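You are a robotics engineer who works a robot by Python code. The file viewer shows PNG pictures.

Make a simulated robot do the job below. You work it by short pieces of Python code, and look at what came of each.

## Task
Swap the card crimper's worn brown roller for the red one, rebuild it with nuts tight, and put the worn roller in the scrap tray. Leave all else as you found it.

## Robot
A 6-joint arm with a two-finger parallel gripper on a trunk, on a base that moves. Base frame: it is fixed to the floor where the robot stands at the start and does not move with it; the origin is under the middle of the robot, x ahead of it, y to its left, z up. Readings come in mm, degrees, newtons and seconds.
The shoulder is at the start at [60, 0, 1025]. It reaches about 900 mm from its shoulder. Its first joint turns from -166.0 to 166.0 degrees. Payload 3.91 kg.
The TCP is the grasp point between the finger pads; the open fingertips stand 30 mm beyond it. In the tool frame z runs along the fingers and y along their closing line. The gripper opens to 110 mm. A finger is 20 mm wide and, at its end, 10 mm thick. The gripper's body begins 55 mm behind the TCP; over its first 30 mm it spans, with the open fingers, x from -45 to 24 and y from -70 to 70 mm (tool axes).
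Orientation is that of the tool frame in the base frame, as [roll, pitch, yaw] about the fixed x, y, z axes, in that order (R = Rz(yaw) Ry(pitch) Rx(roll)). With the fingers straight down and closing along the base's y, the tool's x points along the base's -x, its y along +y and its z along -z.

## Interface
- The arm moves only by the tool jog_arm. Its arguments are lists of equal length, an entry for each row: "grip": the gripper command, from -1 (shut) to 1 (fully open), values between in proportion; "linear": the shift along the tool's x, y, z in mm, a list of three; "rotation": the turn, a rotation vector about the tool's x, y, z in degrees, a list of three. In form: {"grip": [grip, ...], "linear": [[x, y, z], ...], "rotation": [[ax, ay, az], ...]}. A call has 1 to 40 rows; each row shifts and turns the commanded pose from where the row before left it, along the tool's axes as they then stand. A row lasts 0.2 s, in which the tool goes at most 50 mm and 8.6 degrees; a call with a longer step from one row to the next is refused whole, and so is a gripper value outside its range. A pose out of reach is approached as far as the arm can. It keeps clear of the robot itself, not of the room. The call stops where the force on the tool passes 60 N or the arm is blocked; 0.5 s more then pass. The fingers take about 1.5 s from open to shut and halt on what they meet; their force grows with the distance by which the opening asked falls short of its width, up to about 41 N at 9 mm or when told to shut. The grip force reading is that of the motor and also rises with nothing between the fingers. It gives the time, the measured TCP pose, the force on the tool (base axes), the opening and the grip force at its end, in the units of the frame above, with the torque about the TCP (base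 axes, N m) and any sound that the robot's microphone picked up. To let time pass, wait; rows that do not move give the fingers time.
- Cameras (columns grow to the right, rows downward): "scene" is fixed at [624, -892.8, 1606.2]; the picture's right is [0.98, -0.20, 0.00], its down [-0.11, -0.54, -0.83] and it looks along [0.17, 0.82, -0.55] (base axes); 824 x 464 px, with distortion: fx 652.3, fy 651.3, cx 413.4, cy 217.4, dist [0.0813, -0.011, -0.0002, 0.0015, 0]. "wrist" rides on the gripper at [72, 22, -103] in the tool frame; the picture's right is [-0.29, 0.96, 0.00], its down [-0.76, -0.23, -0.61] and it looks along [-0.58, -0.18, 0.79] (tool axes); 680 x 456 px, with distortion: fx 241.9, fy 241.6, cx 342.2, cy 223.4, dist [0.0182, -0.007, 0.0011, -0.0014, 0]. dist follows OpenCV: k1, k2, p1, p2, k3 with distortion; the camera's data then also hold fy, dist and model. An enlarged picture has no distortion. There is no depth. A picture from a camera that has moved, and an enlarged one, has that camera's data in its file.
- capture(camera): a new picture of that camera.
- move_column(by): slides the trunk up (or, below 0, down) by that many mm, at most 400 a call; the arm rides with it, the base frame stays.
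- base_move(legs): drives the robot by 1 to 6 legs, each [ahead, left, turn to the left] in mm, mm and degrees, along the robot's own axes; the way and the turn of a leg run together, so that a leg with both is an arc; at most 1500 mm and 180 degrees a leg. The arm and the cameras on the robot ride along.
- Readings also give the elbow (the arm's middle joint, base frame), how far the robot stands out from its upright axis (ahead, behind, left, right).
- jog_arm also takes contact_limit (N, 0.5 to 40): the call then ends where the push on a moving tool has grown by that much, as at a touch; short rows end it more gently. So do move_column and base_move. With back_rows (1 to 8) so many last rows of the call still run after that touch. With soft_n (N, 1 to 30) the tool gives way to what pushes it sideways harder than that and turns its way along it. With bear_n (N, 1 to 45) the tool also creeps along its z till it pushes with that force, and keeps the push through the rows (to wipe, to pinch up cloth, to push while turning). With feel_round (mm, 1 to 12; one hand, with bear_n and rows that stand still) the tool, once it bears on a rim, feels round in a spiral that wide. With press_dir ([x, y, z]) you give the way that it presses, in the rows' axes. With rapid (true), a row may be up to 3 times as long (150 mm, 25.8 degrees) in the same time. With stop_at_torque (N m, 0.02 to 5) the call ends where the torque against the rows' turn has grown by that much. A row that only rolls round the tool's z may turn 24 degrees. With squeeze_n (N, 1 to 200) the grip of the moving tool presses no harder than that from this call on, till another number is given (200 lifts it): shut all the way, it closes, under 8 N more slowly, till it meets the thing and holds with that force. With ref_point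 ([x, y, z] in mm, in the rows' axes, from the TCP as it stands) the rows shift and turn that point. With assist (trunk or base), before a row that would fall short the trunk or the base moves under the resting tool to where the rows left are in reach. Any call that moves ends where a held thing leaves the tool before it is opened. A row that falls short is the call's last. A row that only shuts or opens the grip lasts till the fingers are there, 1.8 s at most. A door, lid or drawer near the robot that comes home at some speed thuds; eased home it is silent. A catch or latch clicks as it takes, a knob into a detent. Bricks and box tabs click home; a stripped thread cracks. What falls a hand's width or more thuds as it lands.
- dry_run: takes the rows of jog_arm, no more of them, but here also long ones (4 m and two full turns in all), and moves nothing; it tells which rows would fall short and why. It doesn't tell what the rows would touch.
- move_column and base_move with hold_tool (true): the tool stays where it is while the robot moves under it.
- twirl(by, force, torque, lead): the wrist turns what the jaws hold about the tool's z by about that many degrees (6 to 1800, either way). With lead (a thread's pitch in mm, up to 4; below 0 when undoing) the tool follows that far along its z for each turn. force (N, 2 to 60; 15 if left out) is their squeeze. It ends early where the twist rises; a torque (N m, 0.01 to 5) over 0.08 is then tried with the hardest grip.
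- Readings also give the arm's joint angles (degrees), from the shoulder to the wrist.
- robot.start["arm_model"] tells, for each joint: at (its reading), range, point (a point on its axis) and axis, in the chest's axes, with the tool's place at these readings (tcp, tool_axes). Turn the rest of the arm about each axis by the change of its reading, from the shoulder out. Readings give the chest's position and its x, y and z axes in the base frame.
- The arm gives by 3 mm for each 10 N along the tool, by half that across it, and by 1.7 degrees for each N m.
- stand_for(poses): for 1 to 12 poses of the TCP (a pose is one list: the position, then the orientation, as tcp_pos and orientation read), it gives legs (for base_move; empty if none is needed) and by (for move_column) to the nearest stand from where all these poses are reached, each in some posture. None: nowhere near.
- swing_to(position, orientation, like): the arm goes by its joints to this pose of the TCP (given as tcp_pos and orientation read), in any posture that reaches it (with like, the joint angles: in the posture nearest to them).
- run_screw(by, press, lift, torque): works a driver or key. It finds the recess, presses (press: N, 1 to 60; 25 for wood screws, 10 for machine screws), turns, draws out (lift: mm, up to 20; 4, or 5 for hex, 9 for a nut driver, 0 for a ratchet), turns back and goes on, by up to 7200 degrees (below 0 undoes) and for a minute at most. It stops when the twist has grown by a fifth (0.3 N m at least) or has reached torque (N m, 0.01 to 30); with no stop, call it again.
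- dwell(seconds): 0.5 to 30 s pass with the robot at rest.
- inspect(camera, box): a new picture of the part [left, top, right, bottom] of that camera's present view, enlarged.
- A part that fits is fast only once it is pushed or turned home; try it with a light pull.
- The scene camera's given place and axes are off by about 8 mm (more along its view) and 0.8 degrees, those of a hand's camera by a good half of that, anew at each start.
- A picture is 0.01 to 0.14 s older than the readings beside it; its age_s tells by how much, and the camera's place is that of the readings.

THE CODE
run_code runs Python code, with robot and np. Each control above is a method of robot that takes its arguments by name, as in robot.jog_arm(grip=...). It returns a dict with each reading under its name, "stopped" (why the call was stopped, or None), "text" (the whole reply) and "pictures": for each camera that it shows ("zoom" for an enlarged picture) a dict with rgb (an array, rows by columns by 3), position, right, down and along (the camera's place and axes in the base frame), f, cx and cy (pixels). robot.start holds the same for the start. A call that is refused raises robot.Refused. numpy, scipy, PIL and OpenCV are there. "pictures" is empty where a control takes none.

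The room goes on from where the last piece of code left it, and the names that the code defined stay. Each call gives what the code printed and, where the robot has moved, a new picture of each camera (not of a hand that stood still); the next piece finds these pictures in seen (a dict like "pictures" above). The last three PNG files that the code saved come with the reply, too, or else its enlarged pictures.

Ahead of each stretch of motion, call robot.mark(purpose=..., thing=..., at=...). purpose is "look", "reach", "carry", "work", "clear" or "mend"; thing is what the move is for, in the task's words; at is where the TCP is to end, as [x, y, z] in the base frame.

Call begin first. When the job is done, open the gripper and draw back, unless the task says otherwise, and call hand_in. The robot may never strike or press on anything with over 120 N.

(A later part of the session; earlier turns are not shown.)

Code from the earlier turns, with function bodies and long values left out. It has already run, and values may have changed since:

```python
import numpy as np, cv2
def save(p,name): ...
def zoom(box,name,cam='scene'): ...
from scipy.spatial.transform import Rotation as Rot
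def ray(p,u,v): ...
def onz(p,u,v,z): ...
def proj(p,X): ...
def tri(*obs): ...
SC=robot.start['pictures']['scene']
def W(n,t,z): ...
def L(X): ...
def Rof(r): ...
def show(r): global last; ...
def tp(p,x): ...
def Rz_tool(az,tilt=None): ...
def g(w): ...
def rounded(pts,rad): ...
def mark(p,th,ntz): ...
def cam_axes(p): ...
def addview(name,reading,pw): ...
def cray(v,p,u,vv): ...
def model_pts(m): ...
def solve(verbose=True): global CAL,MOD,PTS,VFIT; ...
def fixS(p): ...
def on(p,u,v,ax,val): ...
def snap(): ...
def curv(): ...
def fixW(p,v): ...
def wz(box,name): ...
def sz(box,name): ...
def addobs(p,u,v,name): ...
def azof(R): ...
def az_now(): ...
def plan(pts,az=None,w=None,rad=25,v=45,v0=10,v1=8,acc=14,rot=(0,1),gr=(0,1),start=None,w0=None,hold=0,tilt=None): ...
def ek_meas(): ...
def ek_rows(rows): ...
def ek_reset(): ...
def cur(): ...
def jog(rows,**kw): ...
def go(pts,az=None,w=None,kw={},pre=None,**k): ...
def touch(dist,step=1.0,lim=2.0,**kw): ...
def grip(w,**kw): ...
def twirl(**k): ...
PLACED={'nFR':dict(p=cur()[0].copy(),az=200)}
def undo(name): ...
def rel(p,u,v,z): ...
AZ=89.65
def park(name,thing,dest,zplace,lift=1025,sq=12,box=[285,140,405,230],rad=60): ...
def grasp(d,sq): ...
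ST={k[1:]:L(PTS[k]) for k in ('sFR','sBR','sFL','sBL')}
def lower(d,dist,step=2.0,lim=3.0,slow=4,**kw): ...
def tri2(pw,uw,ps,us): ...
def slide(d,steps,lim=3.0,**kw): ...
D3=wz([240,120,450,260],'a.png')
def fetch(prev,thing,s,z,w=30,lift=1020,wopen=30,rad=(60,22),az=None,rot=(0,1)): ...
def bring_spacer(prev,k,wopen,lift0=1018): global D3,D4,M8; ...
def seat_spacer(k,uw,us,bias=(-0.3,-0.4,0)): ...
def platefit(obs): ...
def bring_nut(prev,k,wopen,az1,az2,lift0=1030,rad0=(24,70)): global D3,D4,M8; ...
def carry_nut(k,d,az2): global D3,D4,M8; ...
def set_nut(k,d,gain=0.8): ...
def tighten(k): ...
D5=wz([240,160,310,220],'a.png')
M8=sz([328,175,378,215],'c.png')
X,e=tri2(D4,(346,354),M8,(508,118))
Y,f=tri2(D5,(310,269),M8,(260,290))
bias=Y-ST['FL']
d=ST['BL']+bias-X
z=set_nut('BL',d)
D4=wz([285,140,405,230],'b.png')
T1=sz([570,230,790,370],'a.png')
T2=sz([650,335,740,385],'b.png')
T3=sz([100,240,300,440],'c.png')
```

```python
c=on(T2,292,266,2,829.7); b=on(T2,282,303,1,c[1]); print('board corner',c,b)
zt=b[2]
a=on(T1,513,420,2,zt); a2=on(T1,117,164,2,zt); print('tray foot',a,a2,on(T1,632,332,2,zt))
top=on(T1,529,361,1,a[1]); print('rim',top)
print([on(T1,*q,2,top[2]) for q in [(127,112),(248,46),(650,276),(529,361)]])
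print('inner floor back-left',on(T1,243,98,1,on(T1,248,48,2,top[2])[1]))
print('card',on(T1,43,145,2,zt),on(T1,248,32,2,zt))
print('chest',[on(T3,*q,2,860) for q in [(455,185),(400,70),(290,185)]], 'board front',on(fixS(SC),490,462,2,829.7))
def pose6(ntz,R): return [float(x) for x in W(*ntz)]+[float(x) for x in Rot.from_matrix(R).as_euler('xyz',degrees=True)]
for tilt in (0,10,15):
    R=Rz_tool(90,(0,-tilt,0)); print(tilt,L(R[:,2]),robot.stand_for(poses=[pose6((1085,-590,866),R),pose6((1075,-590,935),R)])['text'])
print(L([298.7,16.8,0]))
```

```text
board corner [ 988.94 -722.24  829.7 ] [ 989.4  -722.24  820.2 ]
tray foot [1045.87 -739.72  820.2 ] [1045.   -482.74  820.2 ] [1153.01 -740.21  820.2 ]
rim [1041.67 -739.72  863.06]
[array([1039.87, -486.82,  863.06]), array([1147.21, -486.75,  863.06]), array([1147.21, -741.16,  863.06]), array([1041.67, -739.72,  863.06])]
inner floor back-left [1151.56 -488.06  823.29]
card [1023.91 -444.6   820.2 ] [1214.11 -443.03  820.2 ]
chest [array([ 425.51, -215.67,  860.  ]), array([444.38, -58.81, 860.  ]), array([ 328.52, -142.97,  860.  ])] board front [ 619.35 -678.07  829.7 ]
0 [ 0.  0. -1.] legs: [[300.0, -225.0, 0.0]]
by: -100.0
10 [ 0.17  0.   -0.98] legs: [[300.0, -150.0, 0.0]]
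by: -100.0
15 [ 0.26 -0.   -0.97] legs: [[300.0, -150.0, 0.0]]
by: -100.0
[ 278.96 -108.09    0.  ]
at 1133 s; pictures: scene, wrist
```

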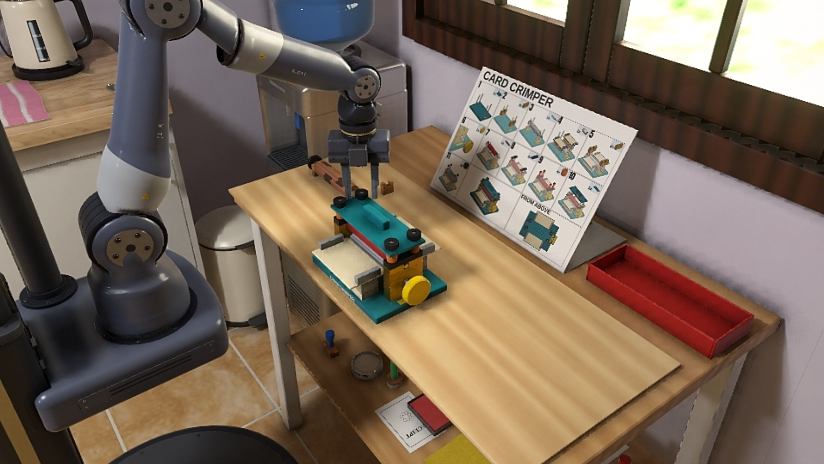

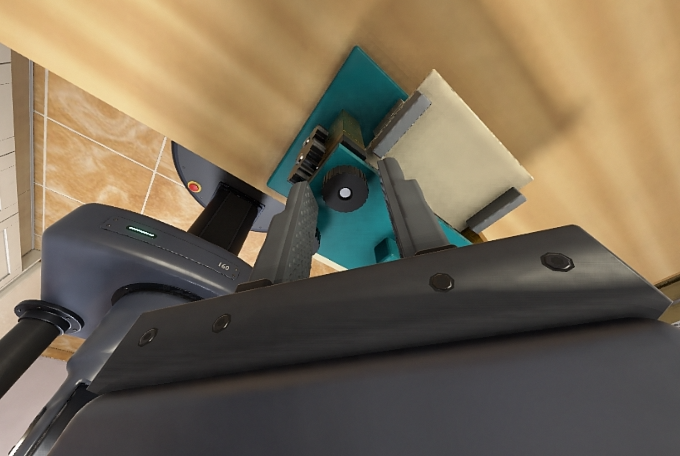

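```python
w0=robot.start['pictures']['wrist']
print('cabinet foot',[L(onz(w0,*q,0)) for q in [(100,85),(180,140),(275,215),(345,268)]],'right leg',L(onz(w0,352,175,0)))
q=PLACED['brown']['p']; print(q)
p=cur()[0]; mark('clear','nut',(p[0],p[1],p[2]+30))
mark('reach','worn brown roller',(q[0]-.3,q[1],878.8))
r=go([(p[0],p[1],1022),(q[0]-.3,q[1],1000),(q[0]-.3,q[1],878.8)],AZ,w=52,rad=[20,70],v1=6,gr=(.25,.7),rot=(.1,.85),kw=dict(squeeze_n=200))
M5=wz([225,0,445,270],'a.png'); M9=sz([300,175,460,335],'c.png')
```

```text
cabinet foot [array([ -401.73, -1260.58,     0.  ]), array([  -50.9 , -1230.99,     0.  ]), array([  565.55, -1239.17,     0.  ]), array([ 1226.8 , -1229.18,     0.  ])] right leg [ 674.03 -698.51    0.  ]
[832.99  91.29 876.75]
t 1136.6 ntz [832.93  90.38 877.8 ] xaz 89.7 tilt [-0.2 -0.1] F [ 0.04 -1.12 -0.2 ] M [-0.03, -0.01, -0.01] w 52.1 gf 0.0 stop None
   rows 12 est [832.35  91.28 877.99] innov [-0.41  0.04 -0.92 -0.3   0.13 -0.02]
at 1137 s; pictures: scene, wrist, a.png, c.png
```

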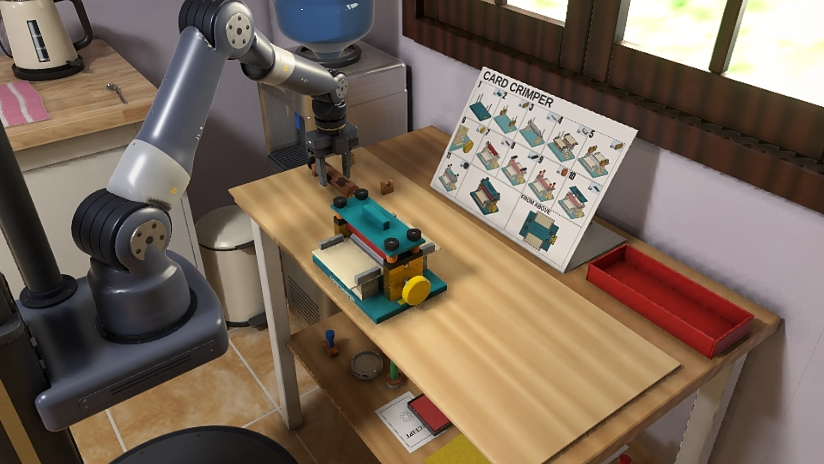

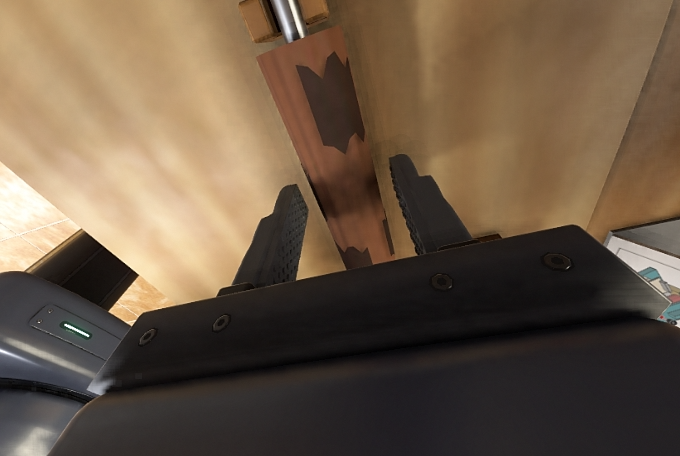

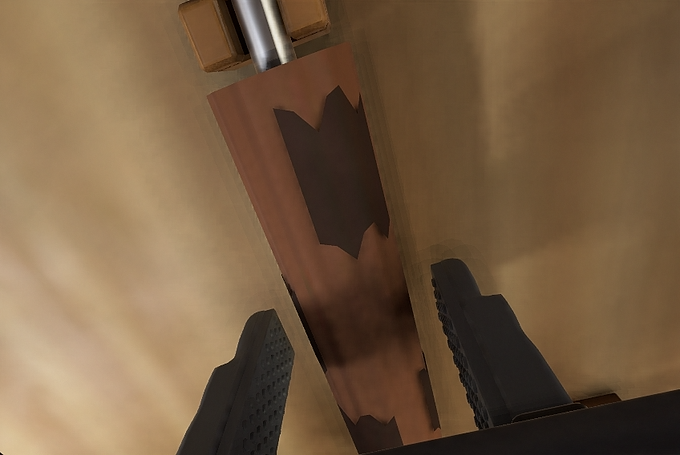

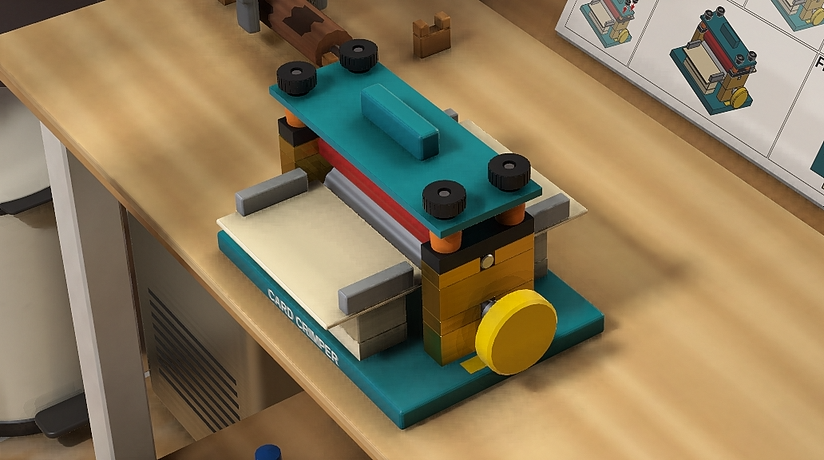

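```python
r=grasp([0.5,0,0],35)
assert 32<r['width']<37
p=cur()[0]
mark('carry','worn brown roller',(1089,-614,865))
r=go([(p[0],p[1],985),(855,-170,995)],90,tilt=(0,-15,0),rad=[70],v0=6,v1=10,acc=11,rot=(.2,1))
print('width',r['width'])
r=show(robot.base_move(legs=[[42,-435,0]])); ek_reset(); print(r['text']); print(cur()[0], L(list(r['robot x, y, heading'][:2])+[0]))
```

```text
t 1137.8 ntz [833.31  90.   877.9 ] xaz 89.5 tilt [-0.1  0.1] F [-0.38 -0.6  -0.4 ] M [0.05, -0.01, 0.01] w 34.6 gf 32.1 stop None
   rows 2 est [832.84  90.91 878.12] innov [-0.05 -0.89  0.25  0.19  0.06 -0.07]
t 1141.2 ntz [ 856.39 -168.97  995.3 ] xaz 90.0 tilt [14.83 -0.  ] F [-0.47 -0.55 -3.1 ] M [-0.02, 0.05, -0.02] w 34.6 gf 32.6 stop None
   rows 12 est [ 855.83 -169.41  995.52] innov [ 1.16  0.83  0.74 -0.02  0.1  -0.02]
width 34.6
t 1143.9 ntz [ 898.05 -606.78  995.2 ] xaz 90.1 tilt [14.83  0.03] F [-0.26 -0.1  -1.7 ] M [-0.04, 0.01, -0.01] w 34.6 gf 32.3 stop None
time_s: 1143.9
tcp_pos: [1068.5, -181.6, 995.2]
orientation: [165.0, 0.0, 114.5]
ft_force: [-0.2, -0.2, -1.7]
moment: [-0.04, -0.01, -0.01]
width: 34.6
grasp_force: 32.3
joint angles: [7.1, 32.3, 0.0, 79.8, 2.5, 53.1, 81.6]
elbow: [732.2, -293.6, 1350.4]
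trunk travel left (down, up): [-465.0, 125.0]
robot x, y, heading: [516.4, -370.3, 24.4]
stands out: [620.0, 296.0, 296.0, 296.0]
chest position: [517.5, -368.2, 1025.7]
chest axes: [[0.9104, 0.4137, -0.0009], [-0.4137, 0.9104, -0.0005], [0.0006, 0.0009, 1.0]]
[ 897.95 -607.02  996.17] [ 317.3  -550.55    0.  ]
at 1144 s; pictures: scene, wrist
```

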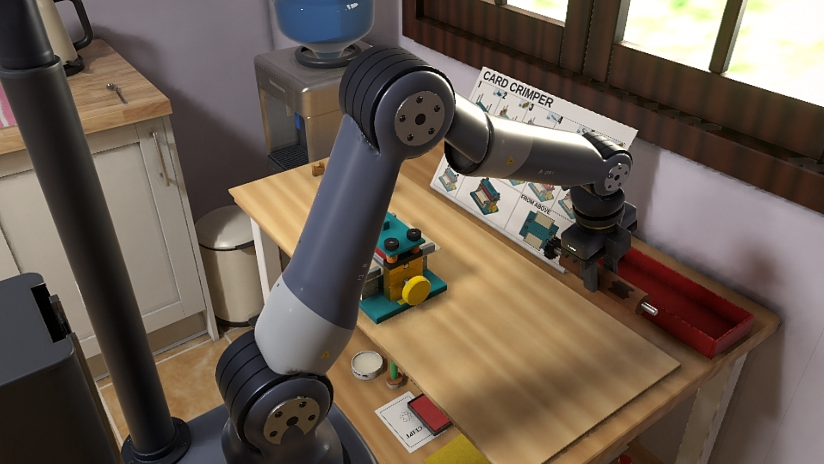

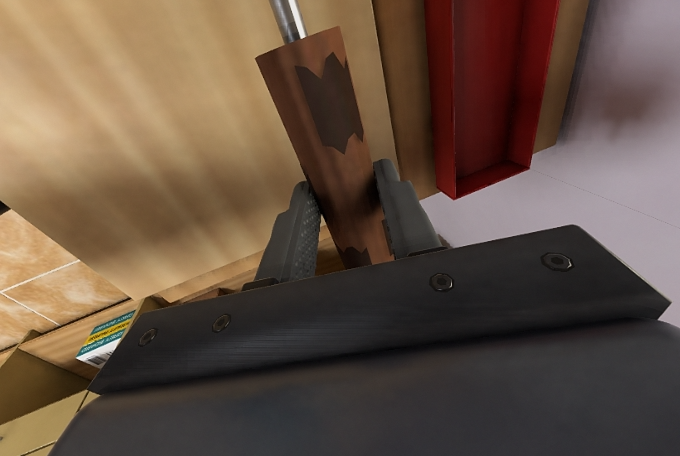

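```python
T4=wz([425,130,555,215],'a.png')
pw=fixW(seen['wrist'],curv())
print(tri2(pw,(454,200),T1,(529,361)),tri2(pw,(530,168),T1,(650,276)))
rows,_=plan([(1089,-614,945),(1089,-614,872)],90,tilt=(0,-15,0),rad=[45],v1=5,acc=11)
print(len(rows['grip']), robot.dry_run(**rows)['text'])
```

```text
(array([1044.45, -738.99,  861.56]), [0.7, 0.7]) (array([1153.41, -739.26,  859.5 ]), [1.0, 1.0])
10 every row is in reach
at 1144 s; pictures: scene, wrist, a.png
```

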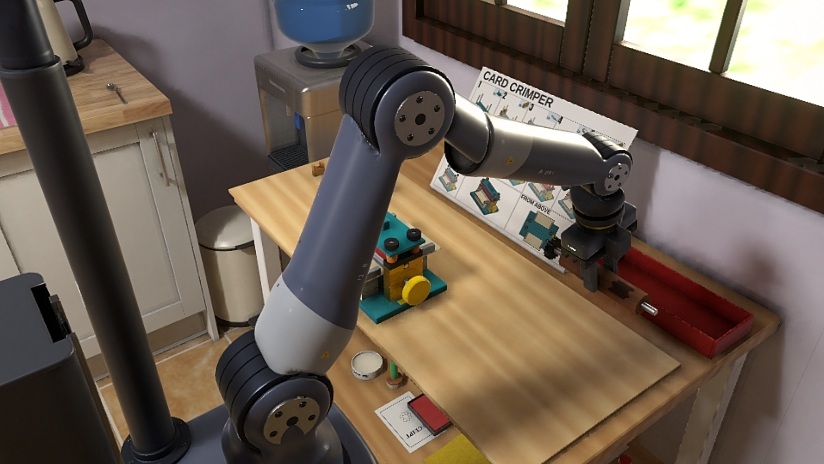

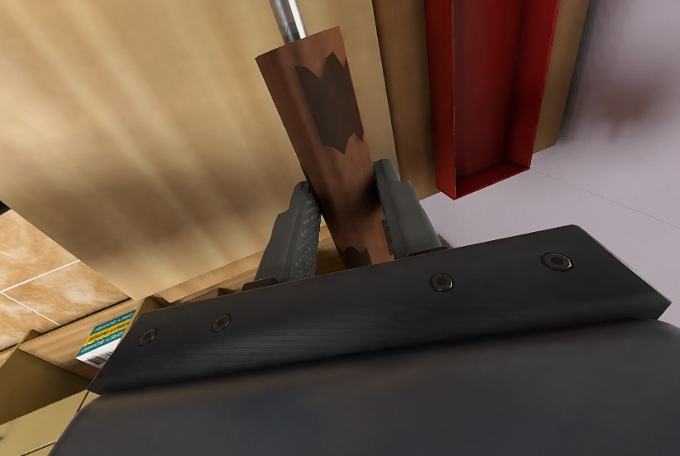

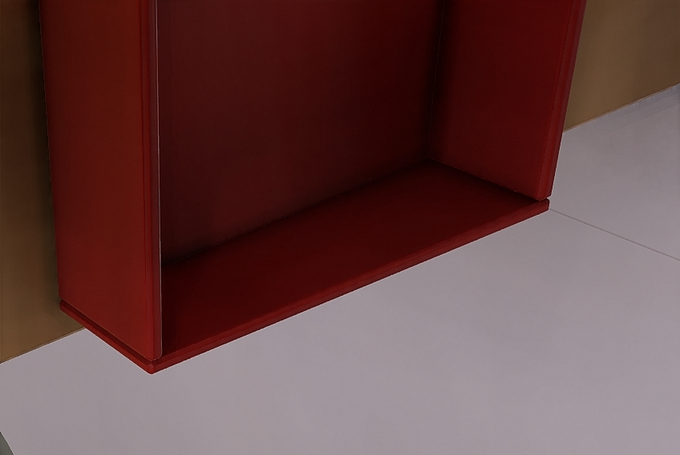

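```python
mark('carry','worn brown roller',(1094,-614,865))
r=go([(1094,-614,950),(1094,-614,871)],90,tilt=(0,-15,0),rad=[45],v1=5,acc=11)
if not r['stopped']:
    r=slide((0,0),[1.5,1.5]+[1]*10,lim=2.5)
T5=sz([580,200,760,370],'a.png')
```

```text
t 1146.4 ntz [1093.32 -614.21  872.3 ] xaz 90.1 tilt [14.83  0.03] F [-0.37  0.39 -2.6 ] M [0.01, 0.0, 0.0] w 34.6 gf 32.6 stop None
   rows 10 est [1093.34 -614.11  871.48] innov [-0.95 -0.21  0.69 -0.05 -0.01  0.13]
t 1148.2 ntz [1093.32 -613.01  866.4 ] xaz 90.1 tilt [14.73  0.03] F [-0.26  0.89 -2.  ] M [0.02, 0.02, 0.01] w 34.6 gf 31.9 stop stopped in row 6: the force on the tool changed by as much as was asked; the commanded pose now lies on the row's line, as far along as the tool got
   est [1093.11 -613.64  866.76]
at 1148 s; pictures: scene, wrist, a.png
```

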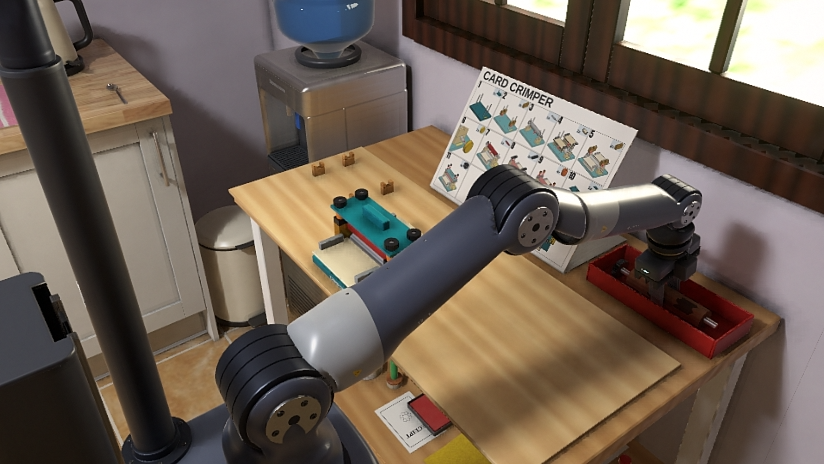

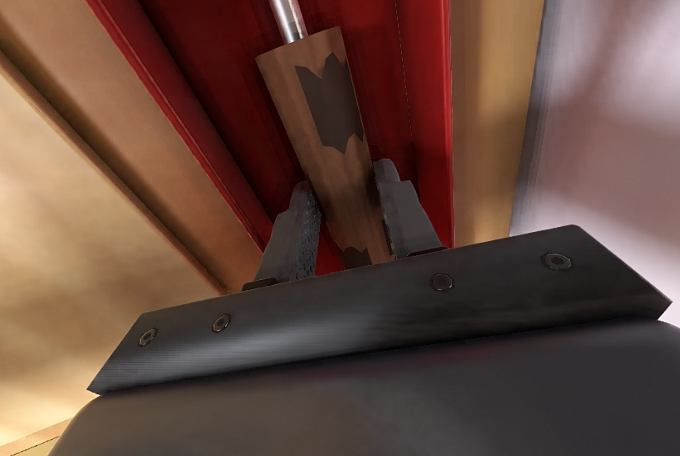

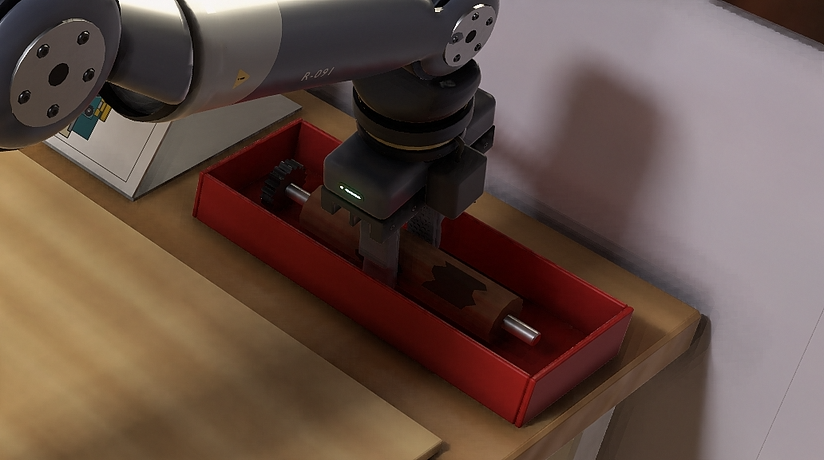

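```python
p=cur()[0]; mark('clear','worn brown roller',(880,-600,1050))
grip(44,squeeze_n=200)
p=cur()[0]
r=go([(p[0]-24,p[1],p[2]+100),(880,-600,1050)],90,w=110,rad=[40],v0=6,v1=10,acc=11,gr=(.4,1),rot=(.3,1),hold=2)
T5=sz([570,230,790,370],'a.png'); T6=sz([300,175,460,335],'b.png'); T7=sz([220,50,660,330],'c.png')
```

```text
t 1148.7 ntz [1094.52 -615.2   867.1 ] xaz 90.1 tilt [14.73  0.03] F [-0.31 -0.19 -0.8 ] M [-0.01, 0.02, -0.03] w 43.3 gf 0.0 stop None
   rows 1 est [1093.33 -614.19  866.89] innov [ 0.62 -1.53  0.25 -0.05  0.06  0.01]
t 1151.4 ntz [ 880.9  -599.55 1051.3 ] xaz 90.2 tilt [0.2 0.2] F [ 0.22 -0.98  0.2 ] M [0.02, 0.02, -0.03] w 109.9 gf 0.0 stop None
   rows 13 est [ 880.12 -600.21 1050.75] innov [ 0.19 -0.23  1.09  0.18 -0.06  0.22]
at 1151 s; pictures: scene, wrist, a.png, b.png, c.png
```

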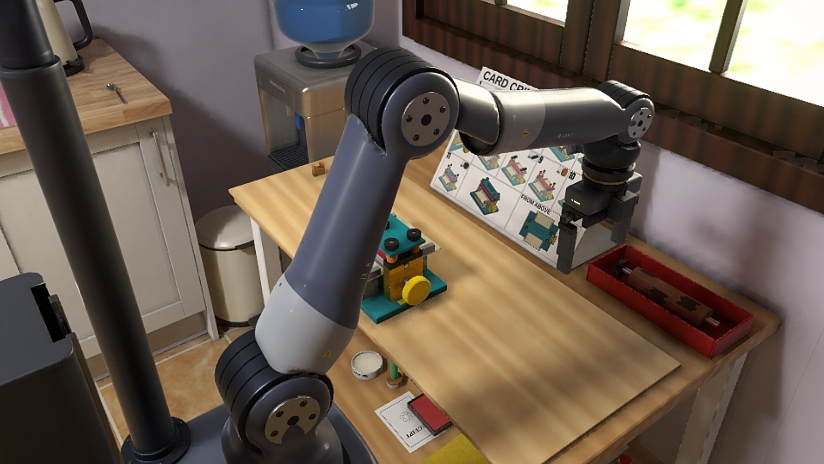

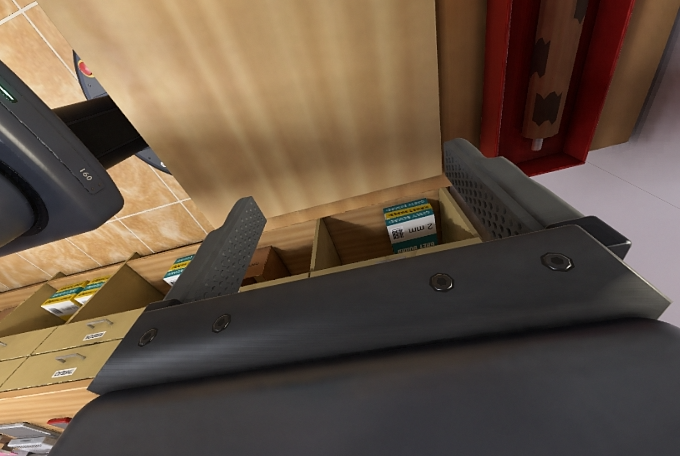

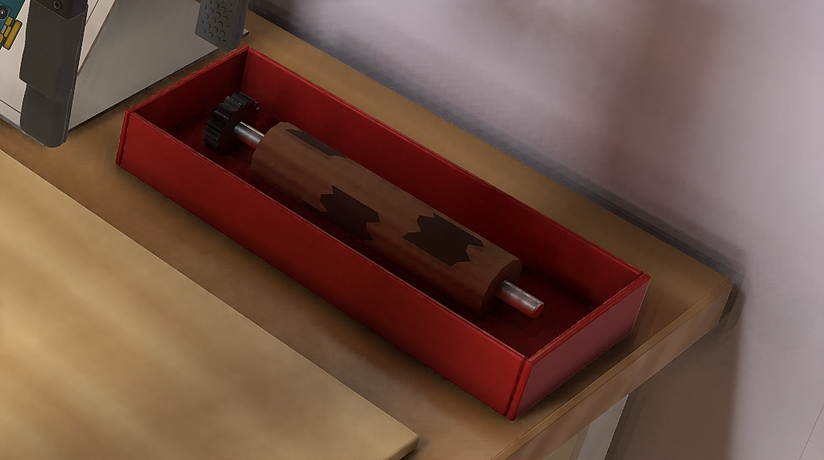

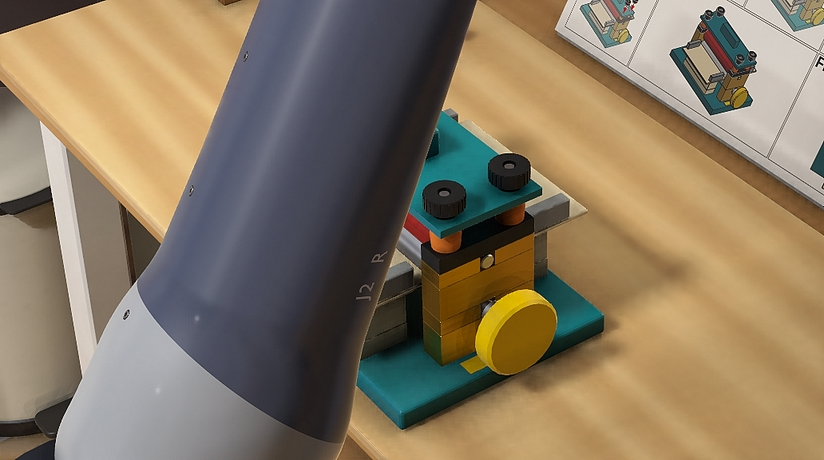

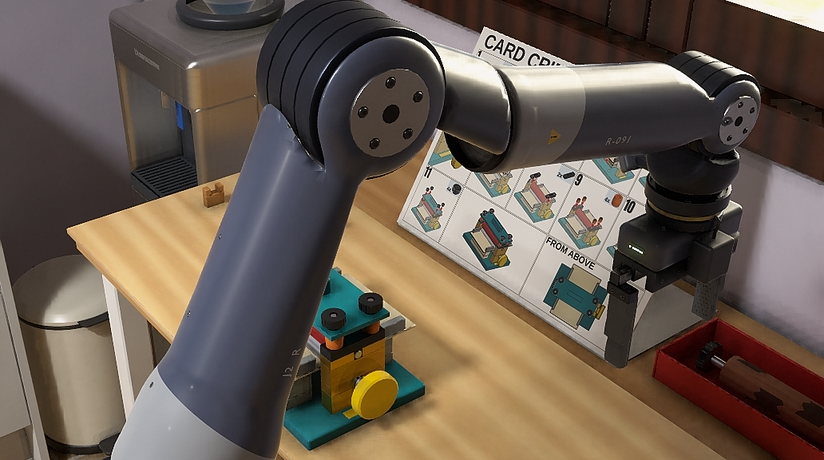

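Request:
hand_in()

```text
Handed in.
```

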